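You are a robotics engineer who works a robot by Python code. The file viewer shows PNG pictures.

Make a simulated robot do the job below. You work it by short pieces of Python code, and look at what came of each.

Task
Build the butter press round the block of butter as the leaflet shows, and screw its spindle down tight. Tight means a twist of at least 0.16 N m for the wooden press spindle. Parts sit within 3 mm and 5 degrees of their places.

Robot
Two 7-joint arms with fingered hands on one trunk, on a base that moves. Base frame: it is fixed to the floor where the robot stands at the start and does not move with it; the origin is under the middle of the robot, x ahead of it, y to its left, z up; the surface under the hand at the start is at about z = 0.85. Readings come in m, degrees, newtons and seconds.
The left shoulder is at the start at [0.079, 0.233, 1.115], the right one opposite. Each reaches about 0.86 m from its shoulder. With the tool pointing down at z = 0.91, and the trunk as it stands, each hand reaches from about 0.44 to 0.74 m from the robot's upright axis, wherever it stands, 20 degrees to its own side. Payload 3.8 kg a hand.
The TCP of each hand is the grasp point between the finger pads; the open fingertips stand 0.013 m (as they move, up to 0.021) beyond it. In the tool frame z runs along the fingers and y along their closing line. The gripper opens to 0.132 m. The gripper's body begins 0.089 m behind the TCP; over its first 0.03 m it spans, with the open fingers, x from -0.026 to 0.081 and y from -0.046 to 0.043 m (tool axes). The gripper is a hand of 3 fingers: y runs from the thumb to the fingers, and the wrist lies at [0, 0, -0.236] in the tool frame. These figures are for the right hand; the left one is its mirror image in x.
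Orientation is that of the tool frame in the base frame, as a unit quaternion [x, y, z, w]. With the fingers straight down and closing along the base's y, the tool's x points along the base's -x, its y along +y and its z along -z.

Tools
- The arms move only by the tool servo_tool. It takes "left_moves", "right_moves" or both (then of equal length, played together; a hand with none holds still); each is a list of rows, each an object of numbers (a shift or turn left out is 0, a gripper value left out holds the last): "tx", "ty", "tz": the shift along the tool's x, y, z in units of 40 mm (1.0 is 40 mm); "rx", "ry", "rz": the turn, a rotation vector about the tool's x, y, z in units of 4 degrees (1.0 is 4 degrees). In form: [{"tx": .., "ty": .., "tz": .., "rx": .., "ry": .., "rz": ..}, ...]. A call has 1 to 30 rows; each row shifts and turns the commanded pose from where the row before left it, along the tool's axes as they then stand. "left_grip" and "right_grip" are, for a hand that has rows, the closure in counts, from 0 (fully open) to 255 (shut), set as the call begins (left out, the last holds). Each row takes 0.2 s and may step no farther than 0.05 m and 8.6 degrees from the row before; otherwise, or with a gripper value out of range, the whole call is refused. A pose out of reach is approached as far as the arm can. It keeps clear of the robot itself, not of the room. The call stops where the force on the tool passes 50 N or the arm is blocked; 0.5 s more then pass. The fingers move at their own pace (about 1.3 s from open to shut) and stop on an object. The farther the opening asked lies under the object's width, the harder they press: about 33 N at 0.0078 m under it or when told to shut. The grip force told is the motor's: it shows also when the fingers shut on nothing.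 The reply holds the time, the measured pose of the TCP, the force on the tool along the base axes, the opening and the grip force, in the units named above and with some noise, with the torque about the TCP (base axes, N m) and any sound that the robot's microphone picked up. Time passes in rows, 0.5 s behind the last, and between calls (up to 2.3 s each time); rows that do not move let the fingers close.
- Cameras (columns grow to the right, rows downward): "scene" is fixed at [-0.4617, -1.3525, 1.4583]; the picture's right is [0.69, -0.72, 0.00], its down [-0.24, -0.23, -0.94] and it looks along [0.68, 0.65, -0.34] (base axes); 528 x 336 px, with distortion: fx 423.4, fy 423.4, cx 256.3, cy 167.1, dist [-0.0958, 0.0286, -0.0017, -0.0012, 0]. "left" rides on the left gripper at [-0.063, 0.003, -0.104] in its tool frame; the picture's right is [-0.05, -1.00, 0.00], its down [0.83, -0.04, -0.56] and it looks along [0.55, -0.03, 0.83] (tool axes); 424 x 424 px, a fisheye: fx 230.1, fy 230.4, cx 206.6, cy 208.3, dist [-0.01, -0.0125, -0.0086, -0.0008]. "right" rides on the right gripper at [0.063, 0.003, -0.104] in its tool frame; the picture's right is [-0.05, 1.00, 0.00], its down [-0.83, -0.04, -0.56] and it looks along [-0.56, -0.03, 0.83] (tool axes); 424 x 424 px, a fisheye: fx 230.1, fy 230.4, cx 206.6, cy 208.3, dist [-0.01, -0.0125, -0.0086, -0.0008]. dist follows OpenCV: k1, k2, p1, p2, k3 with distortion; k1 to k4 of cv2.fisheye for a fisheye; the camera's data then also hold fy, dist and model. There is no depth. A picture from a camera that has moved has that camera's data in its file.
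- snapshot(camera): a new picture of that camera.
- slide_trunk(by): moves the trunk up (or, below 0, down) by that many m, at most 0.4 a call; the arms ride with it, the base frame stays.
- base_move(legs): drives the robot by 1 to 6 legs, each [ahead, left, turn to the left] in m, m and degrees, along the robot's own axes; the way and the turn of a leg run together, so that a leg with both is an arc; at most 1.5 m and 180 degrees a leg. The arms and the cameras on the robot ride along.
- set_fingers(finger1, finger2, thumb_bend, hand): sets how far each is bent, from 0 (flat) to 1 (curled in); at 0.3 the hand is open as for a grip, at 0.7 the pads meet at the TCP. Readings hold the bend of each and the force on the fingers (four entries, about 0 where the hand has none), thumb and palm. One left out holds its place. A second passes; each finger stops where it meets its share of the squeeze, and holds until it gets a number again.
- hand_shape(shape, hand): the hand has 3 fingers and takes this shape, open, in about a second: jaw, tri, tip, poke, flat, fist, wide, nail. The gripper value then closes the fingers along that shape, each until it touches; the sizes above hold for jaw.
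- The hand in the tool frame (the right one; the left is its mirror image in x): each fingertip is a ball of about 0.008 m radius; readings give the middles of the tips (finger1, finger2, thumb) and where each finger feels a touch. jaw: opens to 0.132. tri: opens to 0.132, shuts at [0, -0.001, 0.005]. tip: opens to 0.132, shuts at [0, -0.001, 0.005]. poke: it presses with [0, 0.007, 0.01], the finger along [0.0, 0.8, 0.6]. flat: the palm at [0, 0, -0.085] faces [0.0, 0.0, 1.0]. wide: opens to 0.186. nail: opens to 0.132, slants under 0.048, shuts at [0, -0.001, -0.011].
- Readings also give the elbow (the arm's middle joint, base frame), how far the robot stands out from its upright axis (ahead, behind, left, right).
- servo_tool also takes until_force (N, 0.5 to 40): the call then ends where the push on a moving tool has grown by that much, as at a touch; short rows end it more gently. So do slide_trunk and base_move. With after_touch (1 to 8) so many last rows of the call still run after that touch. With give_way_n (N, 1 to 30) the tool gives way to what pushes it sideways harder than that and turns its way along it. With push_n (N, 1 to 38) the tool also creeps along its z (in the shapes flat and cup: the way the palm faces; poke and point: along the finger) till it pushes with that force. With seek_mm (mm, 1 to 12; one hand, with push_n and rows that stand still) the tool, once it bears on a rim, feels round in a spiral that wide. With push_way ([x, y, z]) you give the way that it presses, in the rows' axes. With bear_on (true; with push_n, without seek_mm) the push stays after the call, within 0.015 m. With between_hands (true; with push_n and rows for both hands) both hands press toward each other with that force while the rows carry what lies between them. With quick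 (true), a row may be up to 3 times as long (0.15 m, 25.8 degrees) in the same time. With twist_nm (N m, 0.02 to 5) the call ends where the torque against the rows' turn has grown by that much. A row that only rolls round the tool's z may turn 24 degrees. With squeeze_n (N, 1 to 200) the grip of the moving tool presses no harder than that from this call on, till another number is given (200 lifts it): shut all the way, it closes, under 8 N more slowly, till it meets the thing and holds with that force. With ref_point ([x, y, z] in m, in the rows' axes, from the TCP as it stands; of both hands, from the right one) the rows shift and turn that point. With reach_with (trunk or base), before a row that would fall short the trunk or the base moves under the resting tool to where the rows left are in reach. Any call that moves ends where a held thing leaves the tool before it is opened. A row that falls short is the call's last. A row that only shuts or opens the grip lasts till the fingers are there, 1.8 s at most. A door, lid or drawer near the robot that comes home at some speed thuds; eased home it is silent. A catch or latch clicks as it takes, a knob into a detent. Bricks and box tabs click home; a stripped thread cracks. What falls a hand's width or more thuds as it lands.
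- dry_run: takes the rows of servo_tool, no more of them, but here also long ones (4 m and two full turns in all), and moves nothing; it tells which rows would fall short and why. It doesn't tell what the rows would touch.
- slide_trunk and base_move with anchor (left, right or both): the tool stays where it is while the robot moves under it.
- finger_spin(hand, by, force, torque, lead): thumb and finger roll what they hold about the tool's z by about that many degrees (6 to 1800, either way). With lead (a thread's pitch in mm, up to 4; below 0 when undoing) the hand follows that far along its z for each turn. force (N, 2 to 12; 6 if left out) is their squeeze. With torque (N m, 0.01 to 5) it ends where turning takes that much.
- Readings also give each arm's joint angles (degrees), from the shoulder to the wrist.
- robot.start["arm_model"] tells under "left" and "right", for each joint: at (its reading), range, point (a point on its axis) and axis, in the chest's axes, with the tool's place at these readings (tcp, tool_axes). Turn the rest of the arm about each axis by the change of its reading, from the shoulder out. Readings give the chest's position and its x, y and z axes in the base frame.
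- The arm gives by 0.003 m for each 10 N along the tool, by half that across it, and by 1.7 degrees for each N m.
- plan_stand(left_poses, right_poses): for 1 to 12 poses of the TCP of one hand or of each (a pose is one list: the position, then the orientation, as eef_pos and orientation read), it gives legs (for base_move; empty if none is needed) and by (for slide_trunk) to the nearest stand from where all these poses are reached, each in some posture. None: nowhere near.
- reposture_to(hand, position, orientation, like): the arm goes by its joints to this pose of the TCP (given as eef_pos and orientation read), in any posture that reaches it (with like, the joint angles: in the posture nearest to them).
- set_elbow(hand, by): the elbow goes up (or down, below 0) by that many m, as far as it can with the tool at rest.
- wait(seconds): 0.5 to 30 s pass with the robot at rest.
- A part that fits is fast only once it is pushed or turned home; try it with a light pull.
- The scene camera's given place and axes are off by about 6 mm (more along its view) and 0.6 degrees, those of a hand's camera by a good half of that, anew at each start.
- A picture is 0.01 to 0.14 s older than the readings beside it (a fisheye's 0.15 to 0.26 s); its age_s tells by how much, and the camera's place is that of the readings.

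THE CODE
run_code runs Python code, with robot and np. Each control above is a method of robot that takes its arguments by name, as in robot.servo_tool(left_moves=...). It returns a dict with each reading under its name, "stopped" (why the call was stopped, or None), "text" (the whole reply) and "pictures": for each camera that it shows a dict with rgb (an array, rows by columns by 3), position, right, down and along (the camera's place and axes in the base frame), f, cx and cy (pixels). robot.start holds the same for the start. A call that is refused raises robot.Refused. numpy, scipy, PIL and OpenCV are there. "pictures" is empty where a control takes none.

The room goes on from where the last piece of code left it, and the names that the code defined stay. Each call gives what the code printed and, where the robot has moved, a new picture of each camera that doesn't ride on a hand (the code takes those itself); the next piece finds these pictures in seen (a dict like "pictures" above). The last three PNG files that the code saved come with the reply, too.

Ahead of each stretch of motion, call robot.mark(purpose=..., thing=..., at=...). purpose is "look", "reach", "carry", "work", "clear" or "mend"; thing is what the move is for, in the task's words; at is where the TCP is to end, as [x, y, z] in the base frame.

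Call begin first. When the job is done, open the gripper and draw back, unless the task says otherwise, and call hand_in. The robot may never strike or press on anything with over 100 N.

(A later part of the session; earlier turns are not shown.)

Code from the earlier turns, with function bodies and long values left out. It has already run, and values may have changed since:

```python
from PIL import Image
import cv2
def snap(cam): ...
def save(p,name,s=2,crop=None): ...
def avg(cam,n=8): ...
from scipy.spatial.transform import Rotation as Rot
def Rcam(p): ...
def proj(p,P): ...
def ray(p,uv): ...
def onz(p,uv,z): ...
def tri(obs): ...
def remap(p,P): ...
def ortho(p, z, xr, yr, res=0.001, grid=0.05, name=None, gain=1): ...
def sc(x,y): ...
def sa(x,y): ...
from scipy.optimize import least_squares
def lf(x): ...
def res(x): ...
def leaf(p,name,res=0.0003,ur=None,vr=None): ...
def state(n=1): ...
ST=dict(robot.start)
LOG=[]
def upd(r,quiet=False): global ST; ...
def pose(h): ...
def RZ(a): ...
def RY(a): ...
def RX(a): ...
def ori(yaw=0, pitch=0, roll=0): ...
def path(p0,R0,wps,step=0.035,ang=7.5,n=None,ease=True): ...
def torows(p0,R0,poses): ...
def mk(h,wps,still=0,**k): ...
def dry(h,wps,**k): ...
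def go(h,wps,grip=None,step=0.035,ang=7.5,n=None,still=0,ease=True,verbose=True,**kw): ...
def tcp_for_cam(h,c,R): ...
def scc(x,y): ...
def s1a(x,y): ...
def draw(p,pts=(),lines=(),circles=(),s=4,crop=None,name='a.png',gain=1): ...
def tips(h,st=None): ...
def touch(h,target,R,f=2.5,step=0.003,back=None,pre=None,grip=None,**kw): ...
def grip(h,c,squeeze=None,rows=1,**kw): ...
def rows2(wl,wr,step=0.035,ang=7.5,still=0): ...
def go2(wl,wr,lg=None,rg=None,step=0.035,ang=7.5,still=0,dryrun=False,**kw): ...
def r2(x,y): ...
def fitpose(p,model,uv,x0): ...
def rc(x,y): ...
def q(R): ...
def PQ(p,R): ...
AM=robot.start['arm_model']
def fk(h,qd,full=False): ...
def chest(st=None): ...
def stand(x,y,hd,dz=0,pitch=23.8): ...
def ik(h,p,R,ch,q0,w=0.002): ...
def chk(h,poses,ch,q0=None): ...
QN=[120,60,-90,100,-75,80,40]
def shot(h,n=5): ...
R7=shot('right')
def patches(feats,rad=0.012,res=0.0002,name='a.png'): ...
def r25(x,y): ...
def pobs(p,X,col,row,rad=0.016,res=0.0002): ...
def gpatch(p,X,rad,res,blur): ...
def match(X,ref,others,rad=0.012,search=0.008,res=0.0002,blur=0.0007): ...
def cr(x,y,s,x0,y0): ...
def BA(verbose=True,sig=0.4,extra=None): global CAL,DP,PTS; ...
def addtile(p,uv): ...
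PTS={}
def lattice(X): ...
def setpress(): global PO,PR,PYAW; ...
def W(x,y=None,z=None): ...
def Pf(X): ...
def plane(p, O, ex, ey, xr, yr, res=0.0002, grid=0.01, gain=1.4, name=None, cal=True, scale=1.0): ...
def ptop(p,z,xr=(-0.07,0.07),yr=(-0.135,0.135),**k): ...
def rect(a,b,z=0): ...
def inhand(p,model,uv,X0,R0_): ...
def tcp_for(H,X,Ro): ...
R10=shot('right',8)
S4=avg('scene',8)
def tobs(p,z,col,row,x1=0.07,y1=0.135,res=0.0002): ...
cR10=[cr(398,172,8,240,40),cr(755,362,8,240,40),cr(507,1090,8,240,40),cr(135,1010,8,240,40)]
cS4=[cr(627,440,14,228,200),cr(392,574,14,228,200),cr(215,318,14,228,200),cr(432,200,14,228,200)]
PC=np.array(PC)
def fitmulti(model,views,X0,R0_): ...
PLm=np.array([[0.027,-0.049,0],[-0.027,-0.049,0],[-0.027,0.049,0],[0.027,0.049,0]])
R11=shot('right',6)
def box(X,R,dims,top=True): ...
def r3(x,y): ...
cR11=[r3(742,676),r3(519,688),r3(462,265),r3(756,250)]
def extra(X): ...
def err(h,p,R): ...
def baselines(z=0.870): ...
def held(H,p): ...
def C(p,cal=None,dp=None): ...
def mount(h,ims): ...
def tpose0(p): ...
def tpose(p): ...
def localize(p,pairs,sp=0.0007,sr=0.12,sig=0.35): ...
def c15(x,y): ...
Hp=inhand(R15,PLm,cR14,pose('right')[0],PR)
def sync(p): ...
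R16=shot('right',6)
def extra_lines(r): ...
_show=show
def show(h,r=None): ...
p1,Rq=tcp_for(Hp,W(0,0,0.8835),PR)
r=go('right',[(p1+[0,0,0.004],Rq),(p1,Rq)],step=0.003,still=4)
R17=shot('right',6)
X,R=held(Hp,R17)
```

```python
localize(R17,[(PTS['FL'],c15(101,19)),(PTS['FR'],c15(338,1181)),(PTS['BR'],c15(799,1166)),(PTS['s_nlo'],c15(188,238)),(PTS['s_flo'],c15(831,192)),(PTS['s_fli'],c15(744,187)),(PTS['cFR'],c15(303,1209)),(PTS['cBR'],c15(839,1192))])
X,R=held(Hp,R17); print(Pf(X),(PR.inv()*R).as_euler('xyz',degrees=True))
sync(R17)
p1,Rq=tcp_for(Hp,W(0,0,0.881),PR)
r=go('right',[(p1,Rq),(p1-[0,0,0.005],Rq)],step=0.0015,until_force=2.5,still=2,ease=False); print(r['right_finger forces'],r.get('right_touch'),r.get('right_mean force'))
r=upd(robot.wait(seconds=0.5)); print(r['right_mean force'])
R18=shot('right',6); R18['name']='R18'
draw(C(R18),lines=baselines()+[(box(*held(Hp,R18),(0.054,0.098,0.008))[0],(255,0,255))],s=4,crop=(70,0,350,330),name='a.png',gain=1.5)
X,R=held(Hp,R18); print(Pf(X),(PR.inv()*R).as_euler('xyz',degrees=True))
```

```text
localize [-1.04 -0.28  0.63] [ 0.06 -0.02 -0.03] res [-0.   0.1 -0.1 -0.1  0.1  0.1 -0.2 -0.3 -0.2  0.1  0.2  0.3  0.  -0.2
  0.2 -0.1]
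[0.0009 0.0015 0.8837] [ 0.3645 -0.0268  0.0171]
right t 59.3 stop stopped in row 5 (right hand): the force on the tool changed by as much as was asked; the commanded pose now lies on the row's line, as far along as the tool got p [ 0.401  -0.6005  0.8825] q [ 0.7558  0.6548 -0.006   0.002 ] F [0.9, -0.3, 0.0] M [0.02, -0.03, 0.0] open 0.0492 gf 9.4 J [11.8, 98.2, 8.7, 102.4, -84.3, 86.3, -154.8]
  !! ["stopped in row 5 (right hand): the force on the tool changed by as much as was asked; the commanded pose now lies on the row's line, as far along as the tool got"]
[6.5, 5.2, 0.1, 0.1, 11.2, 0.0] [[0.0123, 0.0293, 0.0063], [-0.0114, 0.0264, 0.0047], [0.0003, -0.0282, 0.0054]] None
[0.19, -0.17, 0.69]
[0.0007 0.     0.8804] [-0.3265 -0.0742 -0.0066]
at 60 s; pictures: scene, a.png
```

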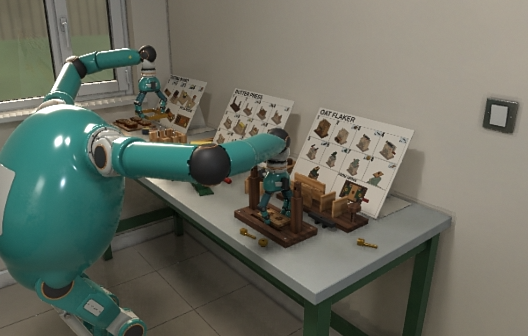

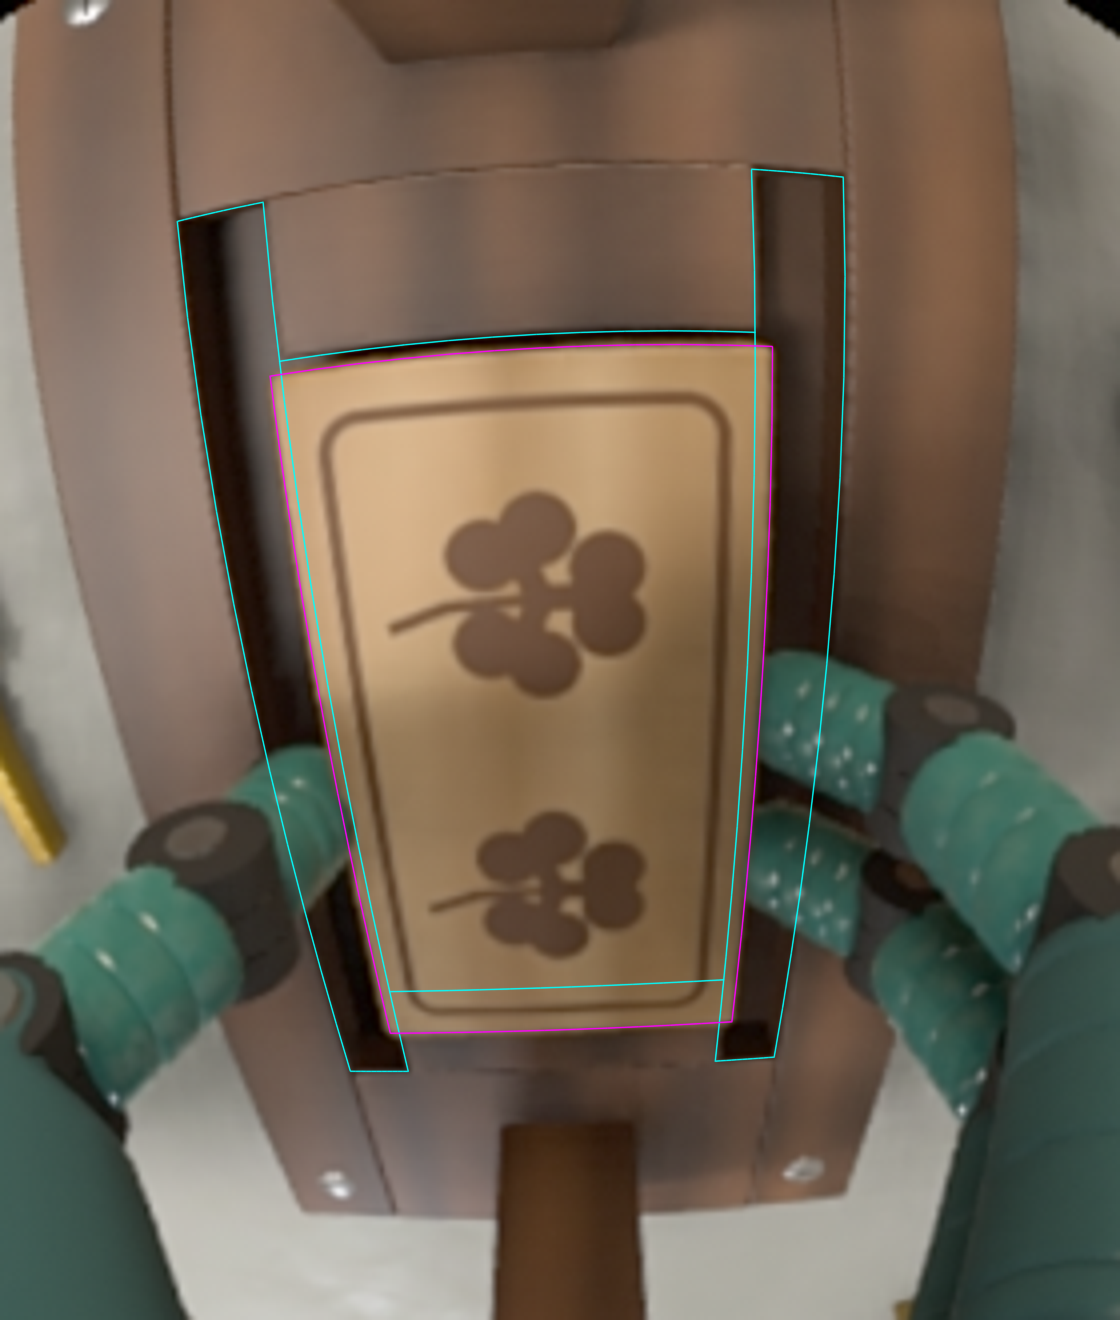

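```python
localize(R18,[(PTS['FR'],c15(337,1185)),(PTS['BR'],c15(803,1170)),(PTS['s_nlo'],c15(179,221)),(PTS['s_flo'],c15(846,175)),(PTS['s_fli'],c15(757,168)),(PTS['cFR'],c15(302,1212)),(PTS['cBR'],c15(845,1195))])
X,R=held(Hp,R18); print(Pf(X),(PR.inv()*R).as_euler('xyz',degrees=True))
if abs(Pf(X)[0])<0.0011 and abs(Pf(X)[1])<0.0009:
    robot.mark(purpose='clear',thing='print plate',at=[0.401,-0.60,0.90])
    r=upd(robot.servo_tool(right_moves=[{'tz':-0.0008/0.04},{'tz':0.0},{'tz':0.0}],right_grip=140)); show('right',r)
    R19=shot('right',6); R19['name']='R19'
    draw(C(R19),lines=baselines()+[(box(W(0,0,0.875),PR,(0.054,0.098,0.008))[0],(255,0,255))],s=4,crop=(70,0,350,330),name='a.png',gain=1.5)
```

```text
localize [-0.43  0.2   0.47] [ 0.05 -0.   -0.07] res [-0.2 -0.1  0.5  0.  -0.3 -0.2 -0.1  0.1  0.1  0.5 -0.1 -0.1  0.1 -0.2]
[ 0.0003 -0.0003  0.8801] [-0.2778 -0.037   0.0477]
right t 61.9 stop None p [ 0.402  -0.6     0.8858] q [ 0.7558  0.6548 -0.006   0.003 ] F [2.3, -0.6, 6.4] M [0.05, 0.04, 0.02] open 0.0573 gf 0.2 J [11.6, 98.3, 9.3, 102.5, -84.1, 86.5, -154.7]
at 62 s; pictures: scene, a.png
```

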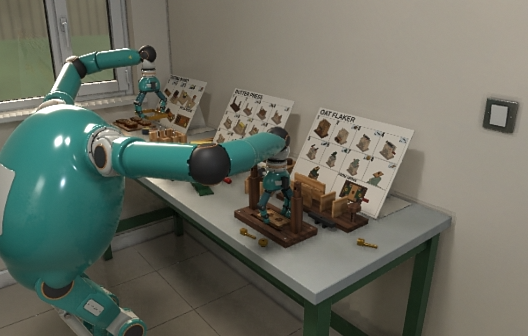

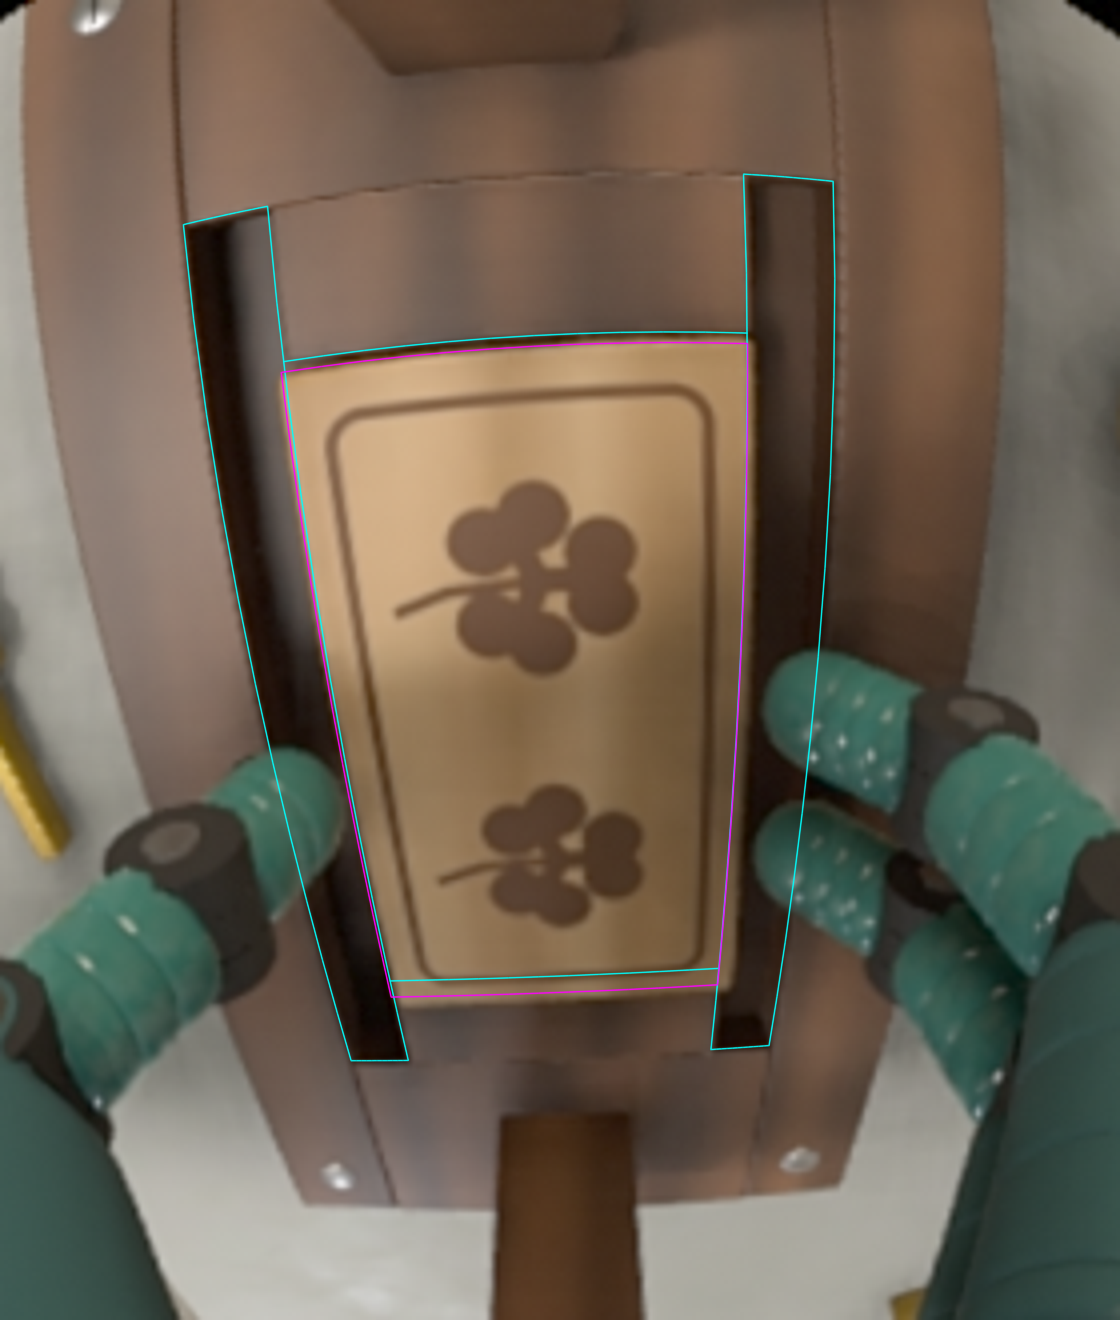

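```python
localize(R19,[(PTS['FR'],c15(338,1176)),(PTS['BR'],c15(800,1161)),(PTS['s_nlo'],c15(188,228)),(PTS['s_flo'],c15(836,184)),(PTS['s_fli'],c15(748,178)),(PTS['cFR'],c15(303,1204)),(PTS['cBR'],c15(841,1186))])
def bil(g,uv): 
    from scipy.ndimage import map_coordinates
    return map_coordinates(g,[uv[...,1],uv[...,0]],order=1,mode='nearest')
def photofit(ref,Xr,Rr,cur,X0,R0_,pts):
    # pts in object frame; photometric alignment of a textured part
    g=lambda p:(lambda a:cv2.GaussianBlur(a,(0,0),0.9)-cv2.GaussianBlur(a,(0,0),6))(np.log(p['rgb'].mean(2)+5).astype(np.float32))
    ga,gb=g(ref),g(cur); T=bil(ga,proj(C(ref),Rr.apply(pts)+Xr)); cc=C(cur)
    def f(x):
        v=bil(gb,proj(cc,(Rot.from_rotvec(x[3:6])*R0_).apply(pts)+X0+x[:3])); return v*(1+x[6])-T
    o=least_squares(f,np.zeros(7),x_scale=[.001]*3+[.02]*3+[.1],diff_step=None,loss='soft_l1',f_scale=0.05,jac='3-point')
    return X0+o.x[:3],Rot.from_rotvec(o.x[3:6])*R0_,np.sqrt(np.mean(o.fun**2))/T.std()
gx,gy=np.meshgrid(np.arange(-0.0235,0.0236,0.0007),np.arange(-0.0455,0.0456,0.0007)); PLpts=np.stack([gx.ravel(),gy.ravel(),0*gx.ravel()],1)
X,R,f=fitmulti(PLm,[(R19,[c15(731,993),c15(396,1008),c15(281,376),c15(755,342)],1)],W(0,0,0.875),PR); print(Pf(X),(PR.inv()*R).as_euler('xyz',degrees=True),f)
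X,R,e=photofit(R17,*held(Hp,R17),R19,X,R,PLpts); print(Pf(X),(PR.inv()*R).as_euler('xyz',degrees=True),e); print(Pf(R.apply(PLm)+X))
save(R19,'a.png',8,(120,200,290,290))
```

```text
localize [-0.46  0.04  0.09] [ 0.15 -0.04 -0.09] res [-0.  -0.   0.2 -0.1 -0.6 -0.1 -0.2 -0.   0.4  0.3  0.1 -0.1 -0.  -0.2]
[0.0005 0.0002 0.8771] [-0.2115 -0.0058  0.6711] [-0.5138  0.1082  0.5763  0.0997 -0.0673 -0.1739  0.0073 -0.026 ]
[0.0005 0.0005 0.8763] [-0.303  -0.0087  1.1057] 0.12195662736046765
[[ 0.0284 -0.048   0.8766]
 [-0.0256 -0.049   0.8766]
 [-0.0275  0.049   0.876 ]
 [ 0.0265  0.05    0.876 ]]
at 62 s; pictures: a.png
```

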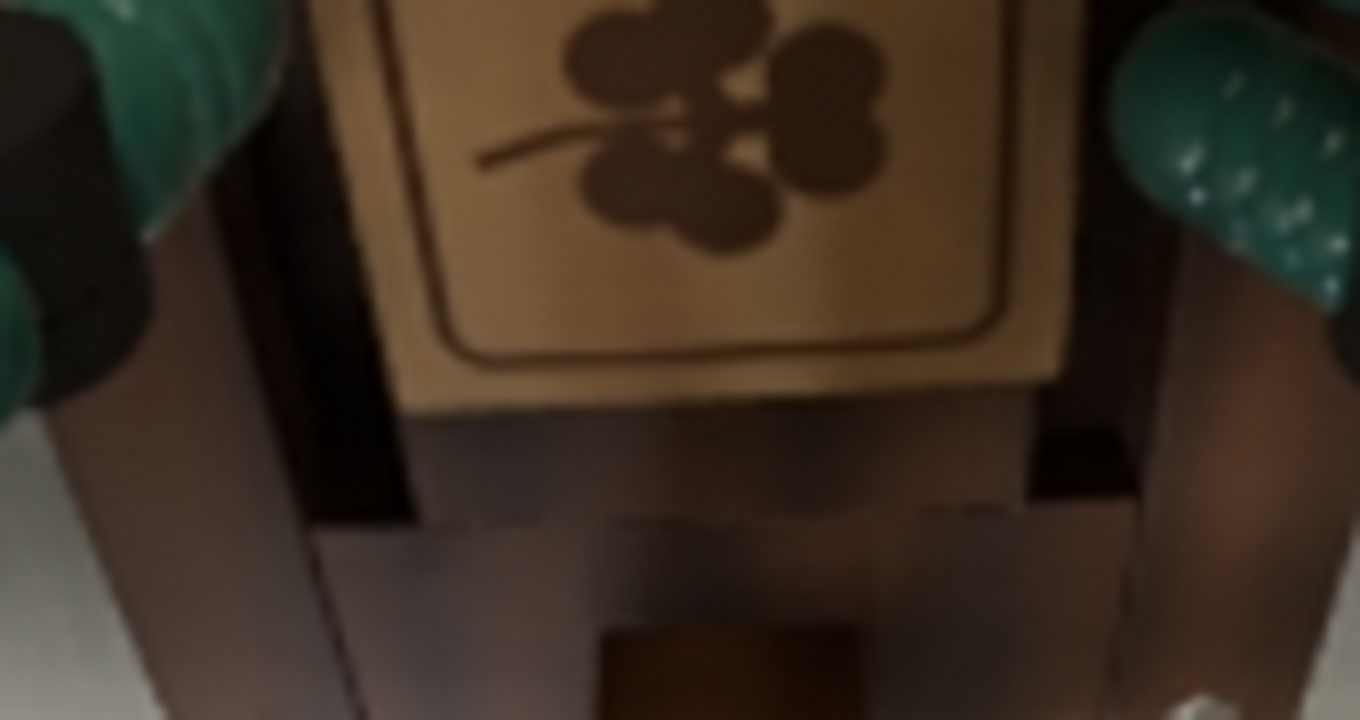

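```python
Xl,Rl_,f=fitmulti(PLm,[(R10,cR10,1),(S4,cS4,1),(R11,cR11,1)],PC.mean(0),PR)
a=plane(R10,Xl+Rl_.apply([0.027,0,0]),Rl_.apply([0,0,1]),Rl_.apply([0,1,0]),(-0.018,0.008),(-0.06,0.06),res=0.0001,grid=0.002,gain=1.8)
b=plane(R11,W(0,-0.05,0.870),[0,0,1],PR.apply([1,0,0]),(-0.012,0.008),(-0.06,0.06),res=0.0001,grid=0.002,gain=1.8)
c=plane(R10,W(0,0.05,0.870),[0,0,1],PR.apply([1,0,0]),(-0.012,0.008),(-0.06,0.06),res=0.0001,grid=0.002,gain=1.8)
d=plane(R11,W(0.039,0,0.870),[0,0,1],PR.apply([0,1,0]),(-0.02,0.008),(-0.04,0.08),res=0.0001,grid=0.002,gain=1.8)
Image.fromarray(np.vstack([x[:,:1200] for x in(a,b,c,d)])).save('a.png')
```

```text
at 62 s; pictures: a.png
```

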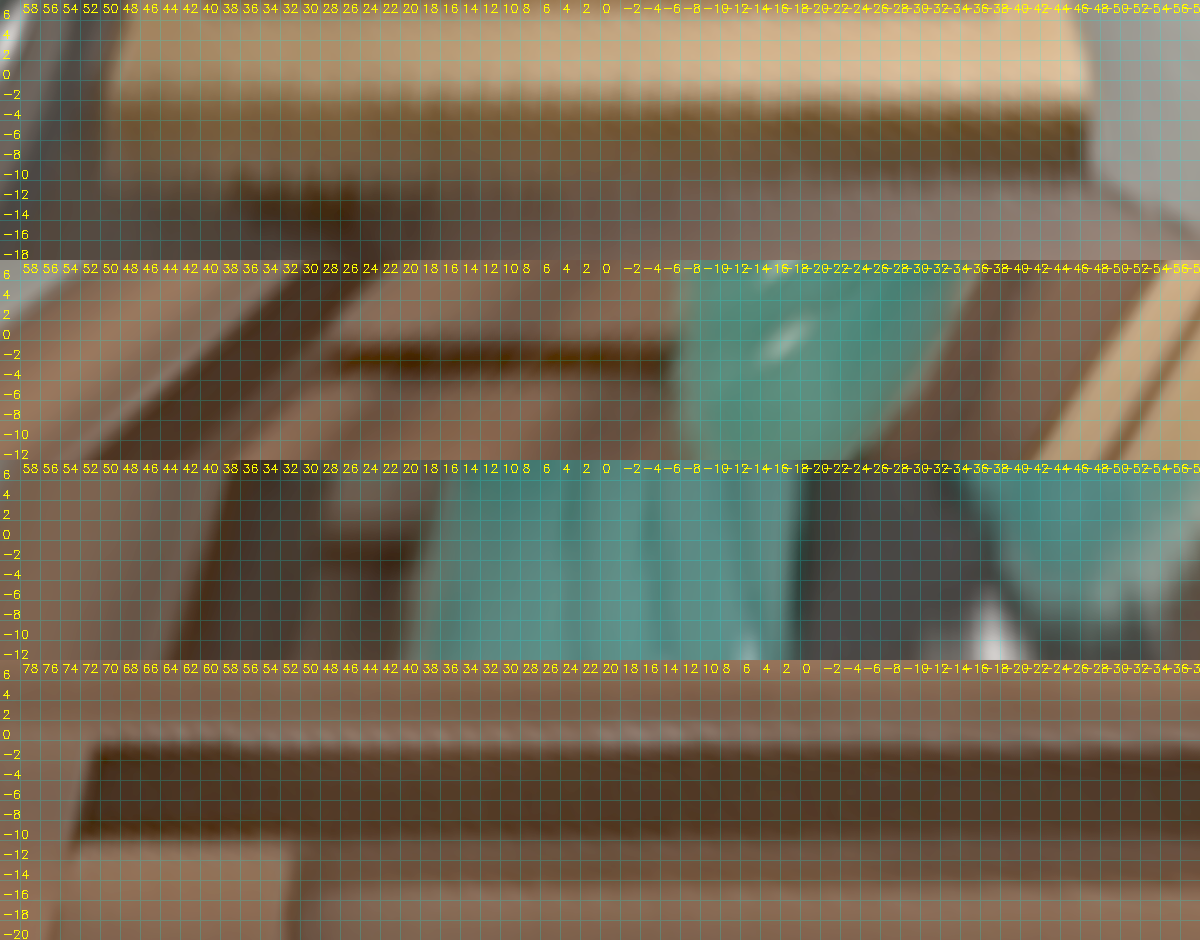

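```python
save(R10,'a.png',8,(0,40,130,270)); save(R7,'b.png',8,(0,20,130,250))
print(Pf(tri([(C(R10),rc(47,412)),(C(R7),rc(70,408))])[0]),Pf(tri([(C(R10),rc(118,404)),(C(R7),rc(144,388))])[0]))
```

```text
[0.2206 0.0024 0.9245] [0.1557 0.0002 0.93  ]
at 62 s; pictures: a.png, b.png
```

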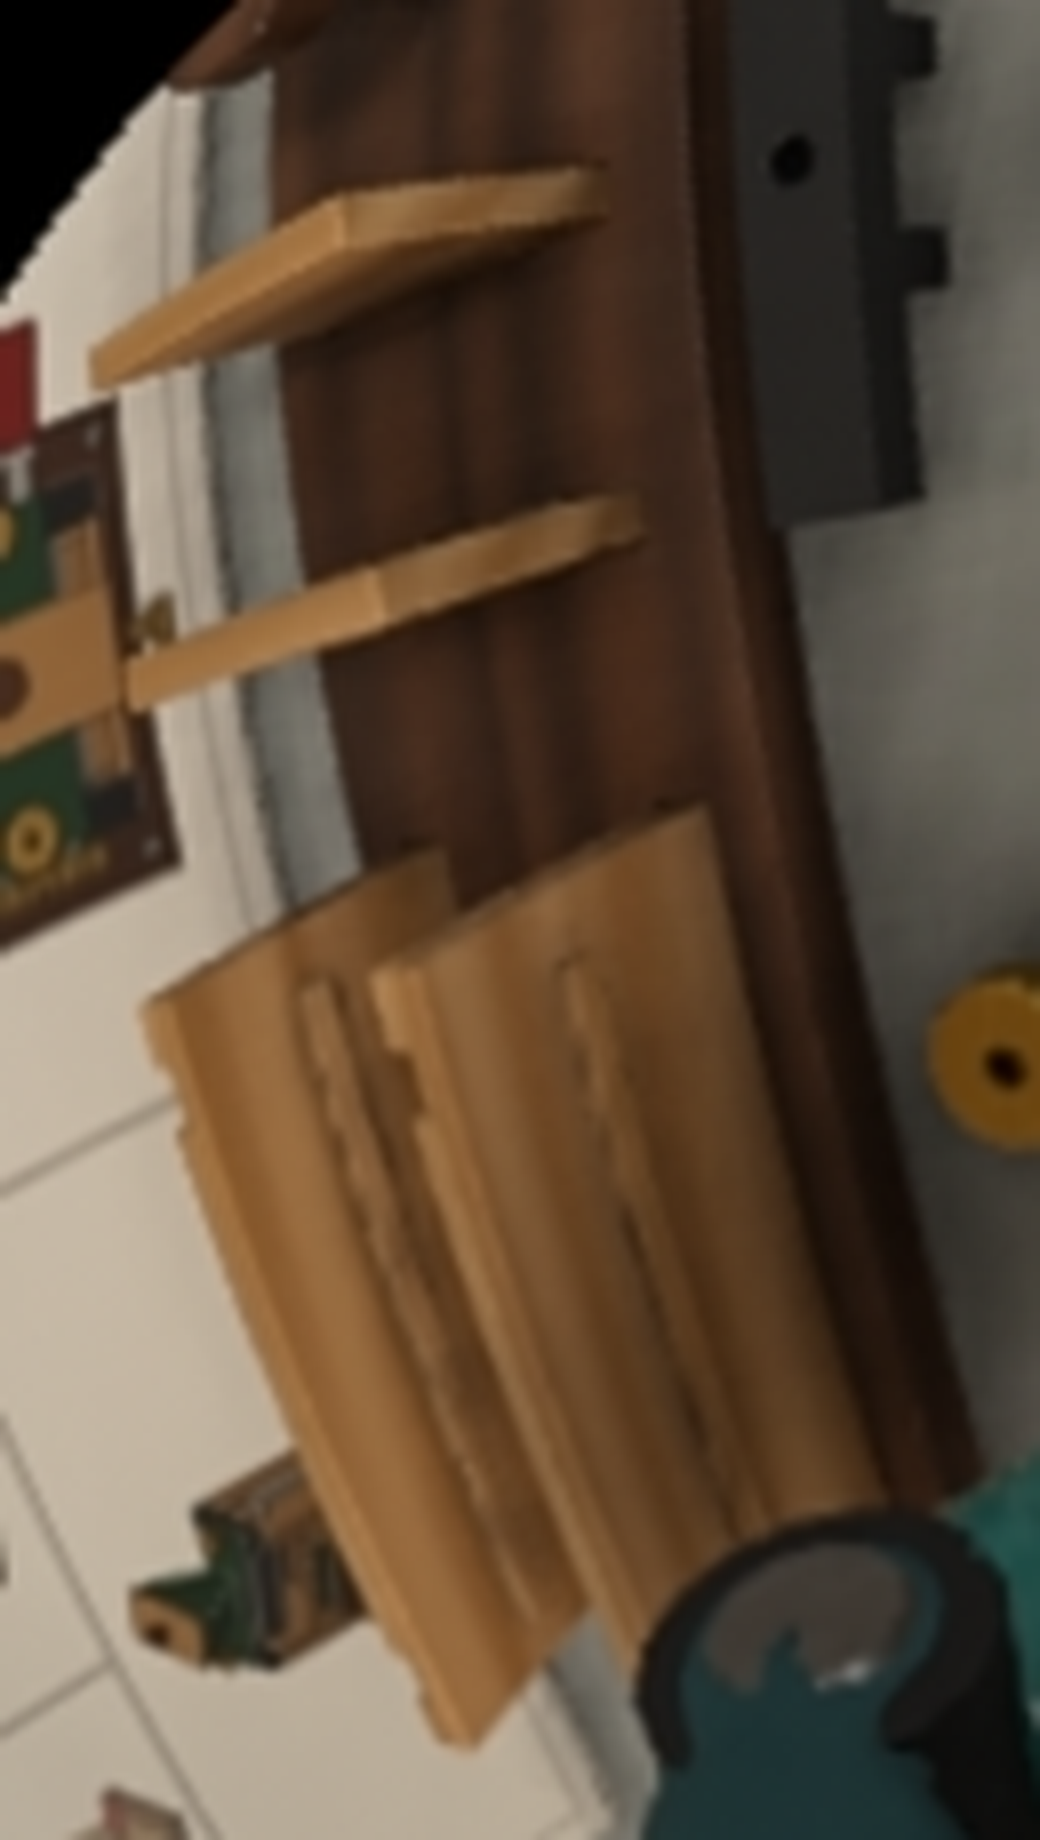

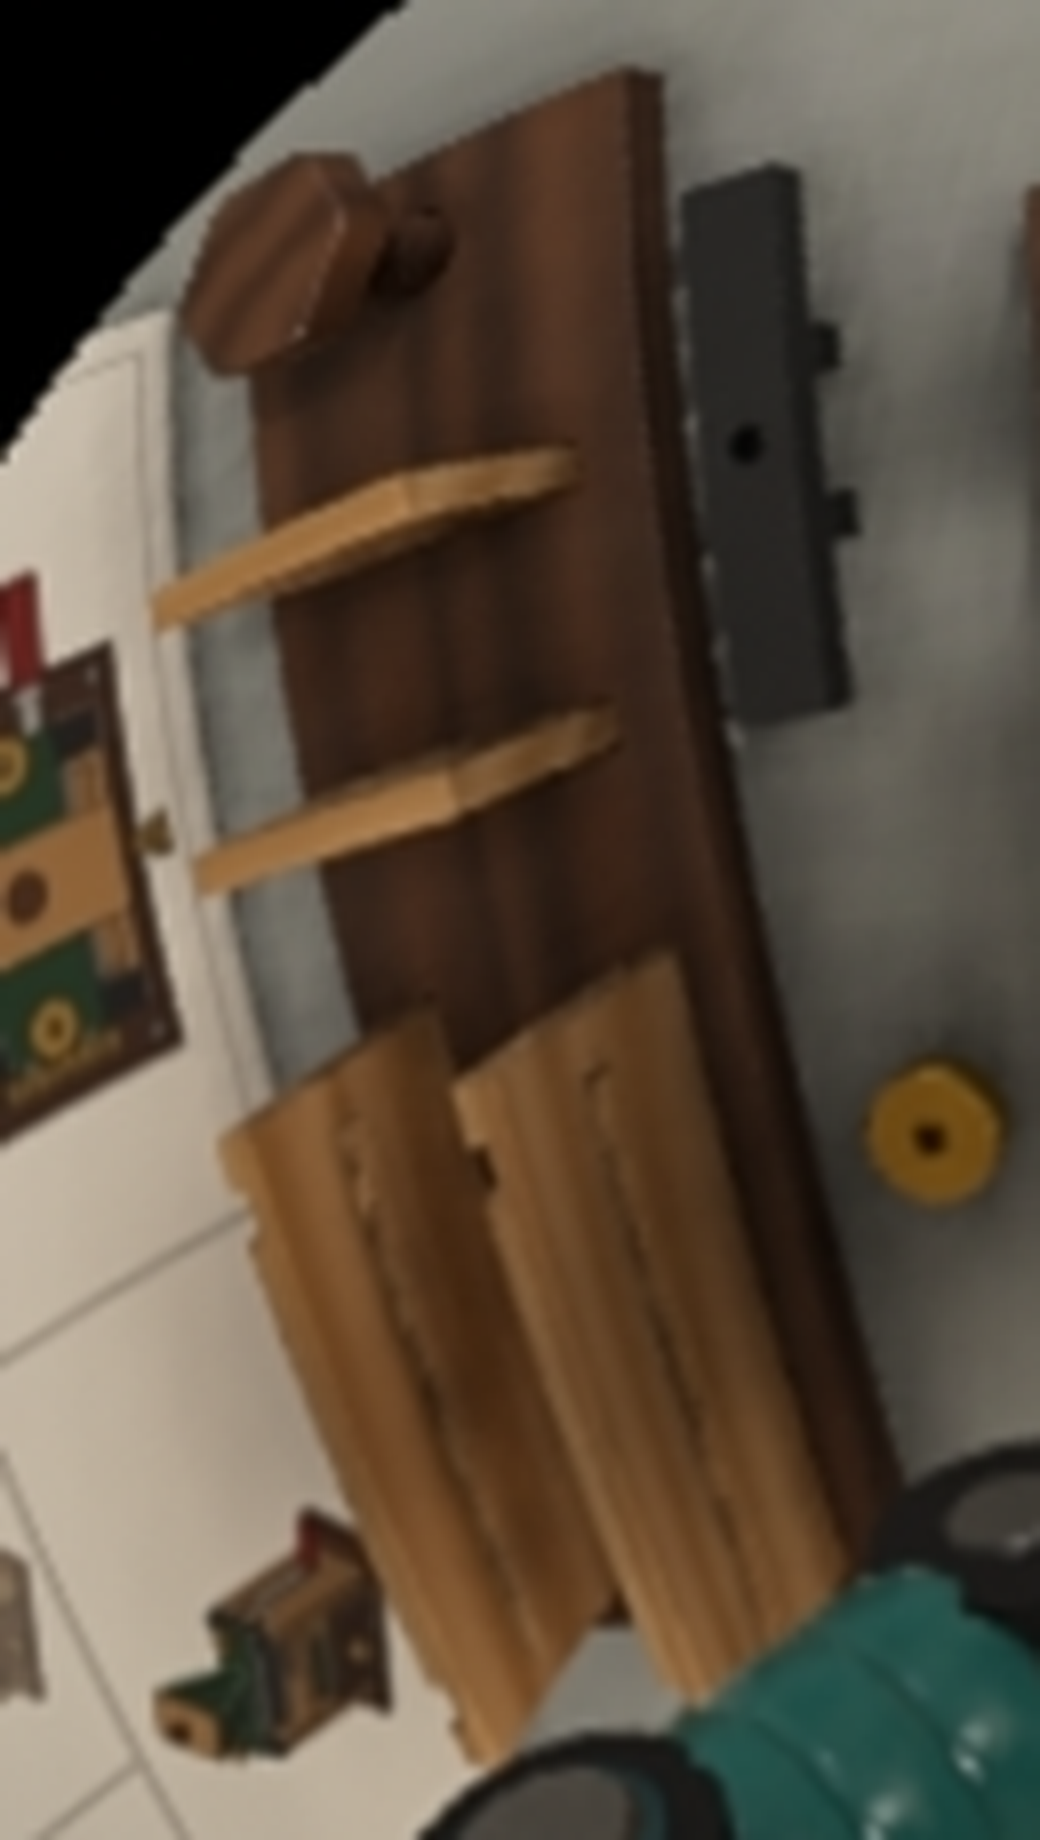

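```python
Rw=PR*ori(270)
wps=[(W(0.0,-0.009,0.94),Rw),(W(0.07,0.0,0.985),Rw),(W(0.152,0.058,0.985),Rw)]
dry('right',wps)
```

```text
8 every row is in reach
right fingertips at the last pose, as now bent (base frame): [[0.598, -0.548, 0.976], [0.594, -0.572, 0.976], [0.523, -0.55, 0.978]]
at 62 s; pictures: scene
```

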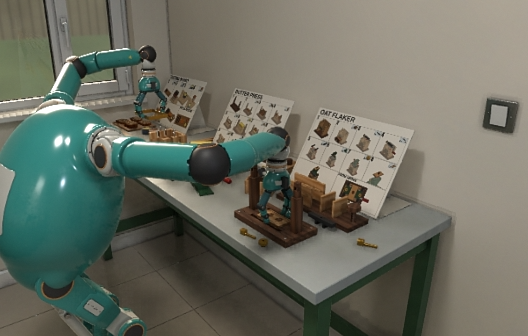

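```python
robot.mark(purpose='reach',thing='first long wall',at=[float(v) for v in W(0.152,0.058,0.925)])
r=go('right',wps[:1],step=0.03,ease=False,verbose=False)
r=go('right',wps[1:],grip=190); print(r['right_elbow'])
r=upd(robot.base_move(legs=[[-0.02,-0.355,0]],anchor='right')); show('right',r); show('left',r); print(r['robot x, y, heading'],r['right_elbow'])
r=upd(robot.wait(seconds=0.5))
R20=shot('right',6); R20['name']='R20'; save(R20,'a.png',2.5)
L7=shot('left',6); L7['name']='L7'; save(L7,'b.png',2.5)
print(Pf(pose('right')[0]))
```

```text
right t 64.8 stop None p [ 0.5583 -0.5533  0.9852] q [0.753 0.658 0.    0.001] F [-0.5, -0.2, -0.6] M [0.01, -0.01, 0.01] open 0.0325 gf 0.0 J [-41.1, 143.6, 46.4, 57.7, -49.3, 81.1, -172.1]
[0.2603, -0.5323, 1.2464]
right t 67.8 stop None p [ 0.5583 -0.5525  0.9854] q [0.753 0.658 0.    0.001] F [0.2, 0.4, 0.4] M [-0.04, -0.01, -0.01] open 0.0325 gf 0.0 J [-42.3, 146.8, 59.4, 68.6, -56.4, 81.5, -153.9]
  !! ['cut short: leg 1']
left t 67.8 stop None p [0.4674 0.044  1.0706] q [-0.6591  0.7521  0.003  -0.001 ] F [-1.3, 0.2, -1.4] M [-0.02, -0.04, 0.0] open 0.0753 gf 17.6 J [134.1, 80.1, -88.1, 101.6, -64.4, 97.2, 42.8]
  !! ['cut short: leg 1']
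[-0.0066, -0.2064, 0.3] [0.269, -0.622, 1.2478]
[0.1497 0.0589 0.9854]
at 68 s; pictures: scene, a.png, b.png
```

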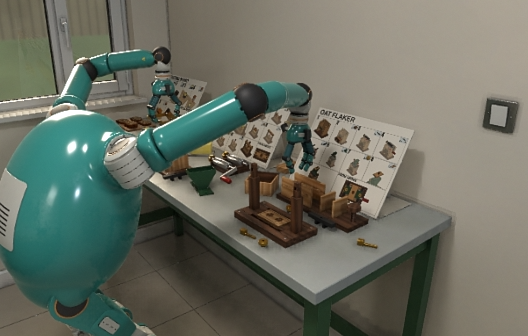

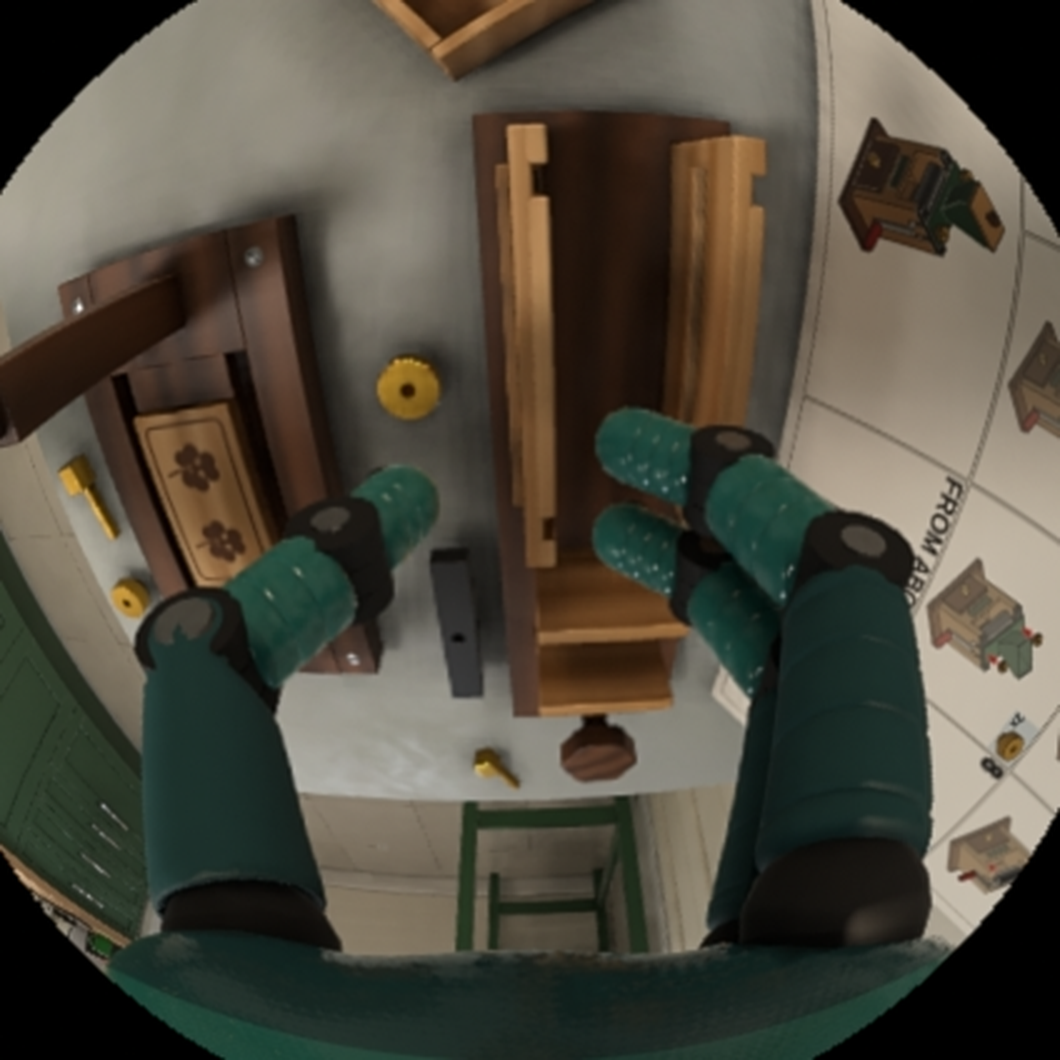

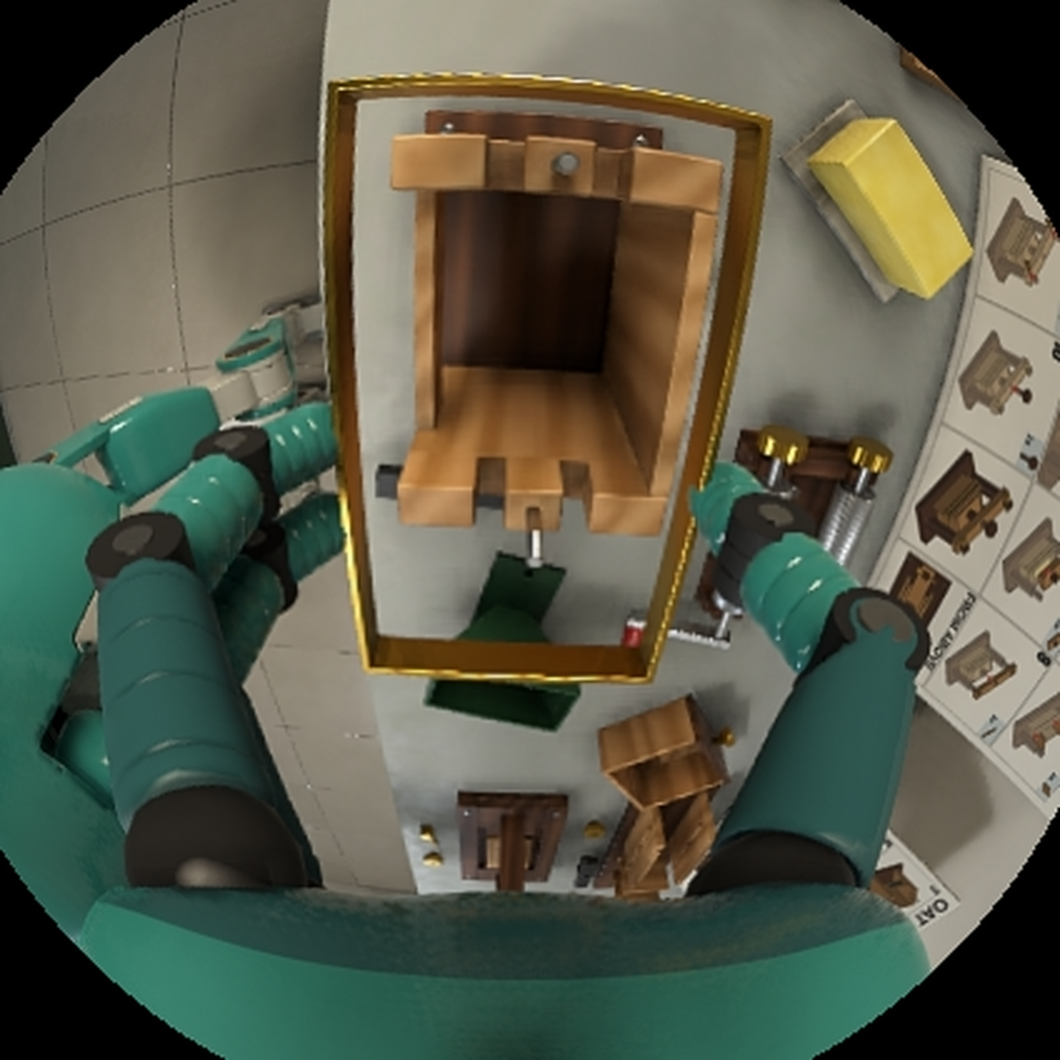

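```python
cp,cR=chest()
def simrep(h,qa,qb):
    for t in np.linspace(0,1,9):
        p,T,pts=fk(h,qa+(qb-qa)*t,True); print(np.round(cp+cR@p,3),np.round((cR@T)[:,2],2),'elbow',np.round(cp+cR@pts[3],2))
dry('right',[((0.50,-0.56,1.09),Rw)])
qa=ik('right',(0.50,-0.56,1.09),Rw,chest(),np.array(ST['right_joint angles']))[0]
qb=ik('right',(0.555,-0.31,1.08),Rw,chest(),np.array(QN[:6]+[-110]))[0]; print(qa,qb); simrep('right',qa,qb)
```

```text
5 every row is in reach
right fingertips at the last pose, as now bent (base frame): [[0.526, -0.551, 1.085], [0.521, -0.574, 1.085], [0.475, -0.556, 1.086]]
[ -30.6088  137.8228   65.9937   75.8389  -59.3986   97.0577 -148.4625] [ 139.2722   49.8117  -96.2434   71.9021  -59.7794   93.3518 -123.0295]
[ 0.5  -0.56  1.09] [ 0.  0. -1.] elbow [ 0.22 -0.65  1.27]
[ 0.473 -0.66   1.127] [ 0.12  0.04 -0.99] elbow [ 0.16 -0.7   1.28]
[ 0.448 -0.723  1.11 ] [ 0.2   0.16 -0.97] elbow [ 0.12 -0.73  1.24]
[ 0.453 -0.729  1.057] [ 0.21  0.34 -0.92] elbow [ 0.12 -0.75  1.18]
[ 0.488 -0.673  1.007] [ 0.15  0.5  -0.85] elbow [ 0.17 -0.75  1.13]
[ 0.53  -0.572  0.986] [ 0.02  0.57 -0.82] elbow [ 0.23 -0.72  1.11]
[ 0.555 -0.458  0.998] [-0.11  0.5  -0.86] elbow [ 0.3  -0.67  1.14]
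[ 0.559 -0.364  1.03 ] [-0.13  0.3  -0.94] elbow [ 0.34 -0.6   1.2 ]
[ 0.555 -0.31   1.08 ] [ 0.  0. -1.] elbow [ 0.34 -0.52  1.28]
at 68 s; pictures: scene
```

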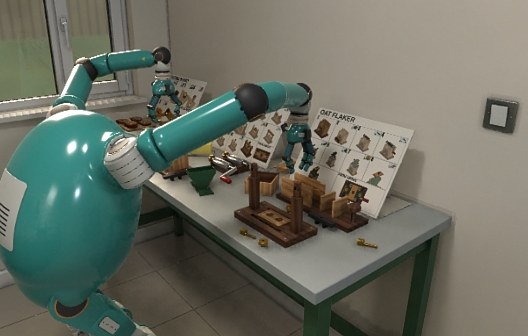

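```python
def ikfix(h,p,R,ch,q0,j,val):
    cp,cR=ch; pt=cR.T@(np.array(p)-cp); Rt=cR.T@R.as_matrix(); lo,hi=np.array(AM[h]['range']).T; q0=np.clip(q0,lo+1,hi-1)
    def f(qd):
        a,T=fk(h,qd); return np.r_[(a-pt)*100,Rot.from_matrix(Rt.T@T).as_rotvec()*20,(qd[j]-val)*0.05]
    o=least_squares(f,q0,bounds=(lo+2,hi-2) if np.all((q0>lo+2)&(q0<hi-2)) else (lo,hi),max_nfev=60); return o.x,np.abs(o.fun[:6]).max()
def dev(h,qa,qb):
    P=np.array([cp+cR@fk(h,qa+(qb-qa)*t)[0] for t in np.linspace(0,1,13)]); d=P[-1]-P[0]
    t=np.clip((P-P[0])@d/max(d@d,1e-9),0,1); return min(P[0,2],P[-1,2])-P[:,2].min(),np.linalg.norm(P-P[0]-t[:,None]*d,axis=1).max(),P[:,2].min()
for A in [(0.50,-0.56,1.10),(0.46,-0.58,1.10),(0.43,-0.60,1.10)]:
    qa=ik('right',A,Rw,chest(),np.array(ST['right_joint angles']))[0]
    for B in [A,(0.50,-0.45,1.10),(0.555,-0.31,1.10)]:
        for j1 in (90,110,130,150):
            qb,e=ikfix('right',B,Rw,chest(),np.array([j1,70,-80,90,-65,95,-130.]),0,j1)
            if e<0.02: print(A,B,np.round(qa),np.round(qb),np.round(dev('right',qa,qb),3))
```

```text
(0.5, -0.56, 1.1) (0.5, -0.56, 1.1) [ -30.  138.   66.   74.  -59.   98. -149.] [ 130.   85.  -84.   86.  -70.  106. -141.] [0.041 0.194 1.059]
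(0.5, -0.56, 1.1) (0.5, -0.56, 1.1) [ -30.  138.   66.   74.  -59.   98. -149.] [ 150.   84. -112.   86.  -62.   97. -145.] [0.057 0.192 1.043]
(0.5, -0.56, 1.1) (0.5, -0.45, 1.1) [ -30.  138.   66.   74.  -59.   98. -149.] [ 130.   74.  -79.   90.  -67.  104. -124.] [0.049 0.17  1.051]
(0.5, -0.56, 1.1) (0.5, -0.45, 1.1) [ -30.  138.   66.   74.  -59.   98. -149.] [ 150.   73. -109.   90.  -57.   93. -131.] [0.064 0.166 1.036]
(0.5, -0.56, 1.1) (0.555, -0.31, 1.1) [ -30.  138.   66.   74.  -59.   98. -149.] [ 130.   48.  -75.   69.  -72.  105. -120.] [0.1   0.198 1.   ]
(0.5, -0.56, 1.1) (0.555, -0.31, 1.1) [ -30.  138.   66.   74.  -59.   98. -149.] [ 150.   47. -114.   69.  -47.   88. -130.] [0.111 0.178 0.989]
(0.46, -0.58, 1.1) (0.46, -0.58, 1.1) [ -18.  131.   56.   85.  -58.   98. -148.] [ 130.   93.  -82.   94.  -68.  107. -139.] [0.029 0.124 1.071]
(0.46, -0.58, 1.1) (0.46, -0.58, 1.1) [ -18.  131.   56.   85.  -58.   98. -148.] [ 150.   92. -108.   94.  -64.  101. -142.] [0.04  0.125 1.06 ]
(0.46, -0.58, 1.1) (0.5, -0.45, 1.1) [ -18.  131.   56.   85.  -58.   98. -148.] [ 130.   74.  -79.   90.  -67.  104. -124.] [0.055 0.11  1.045]
(0.46, -0.58, 1.1) (0.5, -0.45, 1.1) [ -18.  131.   56.   85.  -58.   98. -148.] [ 150.   73. -109.   90.  -57.   93. -131.] [0.068 0.104 1.032]
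(0.46, -0.58, 1.1) (0.555, -0.31, 1.1) [ -18.  131.   56.   85.  -58.   98. -148.] [ 130.   48.  -75.   69.  -72.  105. -120.] [0.097 0.134 1.003]
(0.46, -0.58, 1.1) (0.555, -0.31, 1.1) [ -18.  131.   56.   85.  -58.   98. -148.] [ 150.   47. -114.   69.  -47.   88. -130.] [0.111 0.119 0.989]
(0.43, -0.6, 1.1) (0.43, -0.6, 1.1) [  -6.  127.   44.   91.  -57.   98. -148.] [ 110.   97.  -57.   99.  -70.  113. -138.] [0.015 0.077 1.085]
(0.43, -0.6, 1.1) (0.43, -0.6, 1.1) [  -6.  127.   44.   91.  -57.   98. -148.] [ 130.   99.  -81.   99.  -68.  108. -140.] [0.021 0.08  1.079]
(0.43, -0.6, 1.1) (0.43, -0.6, 1.1) [  -6.  127.   44.   91.  -57.   98. -148.] [ 150.   98. -105.   99.  -66.  104. -142.] [0.029 0.082 1.071]
(0.43, -0.6, 1.1) (0.5, -0.45, 1.1) [  -6.  127.   44.   91.  -57.   98. -148.] [ 130.   74.  -79.   90.  -67.  104. -124.] [0.056 0.068 1.044]
(0.43, -0.6, 1.1) (0.5, -0.45, 1.1) [  -6.  127.   44.   91.  -57.   98. -148.] [ 150.   73. -109.   90.  -57.   93. -131.] [0.07  0.073 1.03 ]
(0.43, -0.6, 1.1) (0.555, -0.31, 1.1) [  -6.  127.   44.   91.  -57.   98. -148.] [ 130.   48.  -75.   69.  -72.  105. -120.] [0.094 0.112 1.006]
(0.43, -0.6, 1.1) (0.555, -0.31, 1.1) [  -6.  127.   44.   91.  -57.   98. -148.] [ 150.   47. -114.   69.  -47.   88. -130.] [0.107 0.114 0.993]
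at 68 s; pictures: none, as the robot has not moved
```

```python
robot.mark(purpose='mend',thing='right arm posture (joint 2 at its end)',at=[0.50,-0.54,1.11])
r=go('right',[((0.52,-0.565,1.06),Rw),((0.45,-0.59,1.115),Rw)])
cp,cR=chest(); qa=np.array(ST['right_joint angles']); B=(0.50,-0.54,1.11)
qb,e=ikfix('right',B,Rw,chest(),np.array([135,80,-85,90,-65,100,-135.]),0,135); print(qb,e,dev('right',qa,qb))
try:
    r=upd(robot.reposture_to(hand='right',position=list(B),orientation=q(Rw),like=[float(v) for v in qb])); show('right',r); print(r['right_elbow'])
except robot.Refused as ex: print('refused',ex)
```

```text
right t 70.2 stop None p [ 0.4496 -0.5873  1.1154] q [0.753 0.658 0.    0.003] F [0.2, -0.6, 0.6] M [-0.02, 0.02, 0.0] open 0.0325 gf 0.1 J [-15.8, 129.3, 59.2, 84.0, -59.2, 103.0, -147.5]
[ 135.       83.0893  -84.8684   85.6705  -67.8484  107.4275 -137.8068] 2.7755575615628914e-14 (np.float64(0.05130394676881944), np.float64(0.11295007399337921), np.float64(1.0587024459541805))
right t 75.9 stop None p [ 0.5002 -0.5403  1.1107] q [ 0.7554  0.6553  0.001  -0.002 ] F [-0.1, 1.1, -0.3] M [0.0, 0.0, 0.0] open 0.0325 gf 0.0 J [131.8, 83.1, -80.5, 85.5, -69.0, 108.8, -137.4]
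[0.2551, -0.6757, 1.2379]
at 76 s; pictures: scene
```

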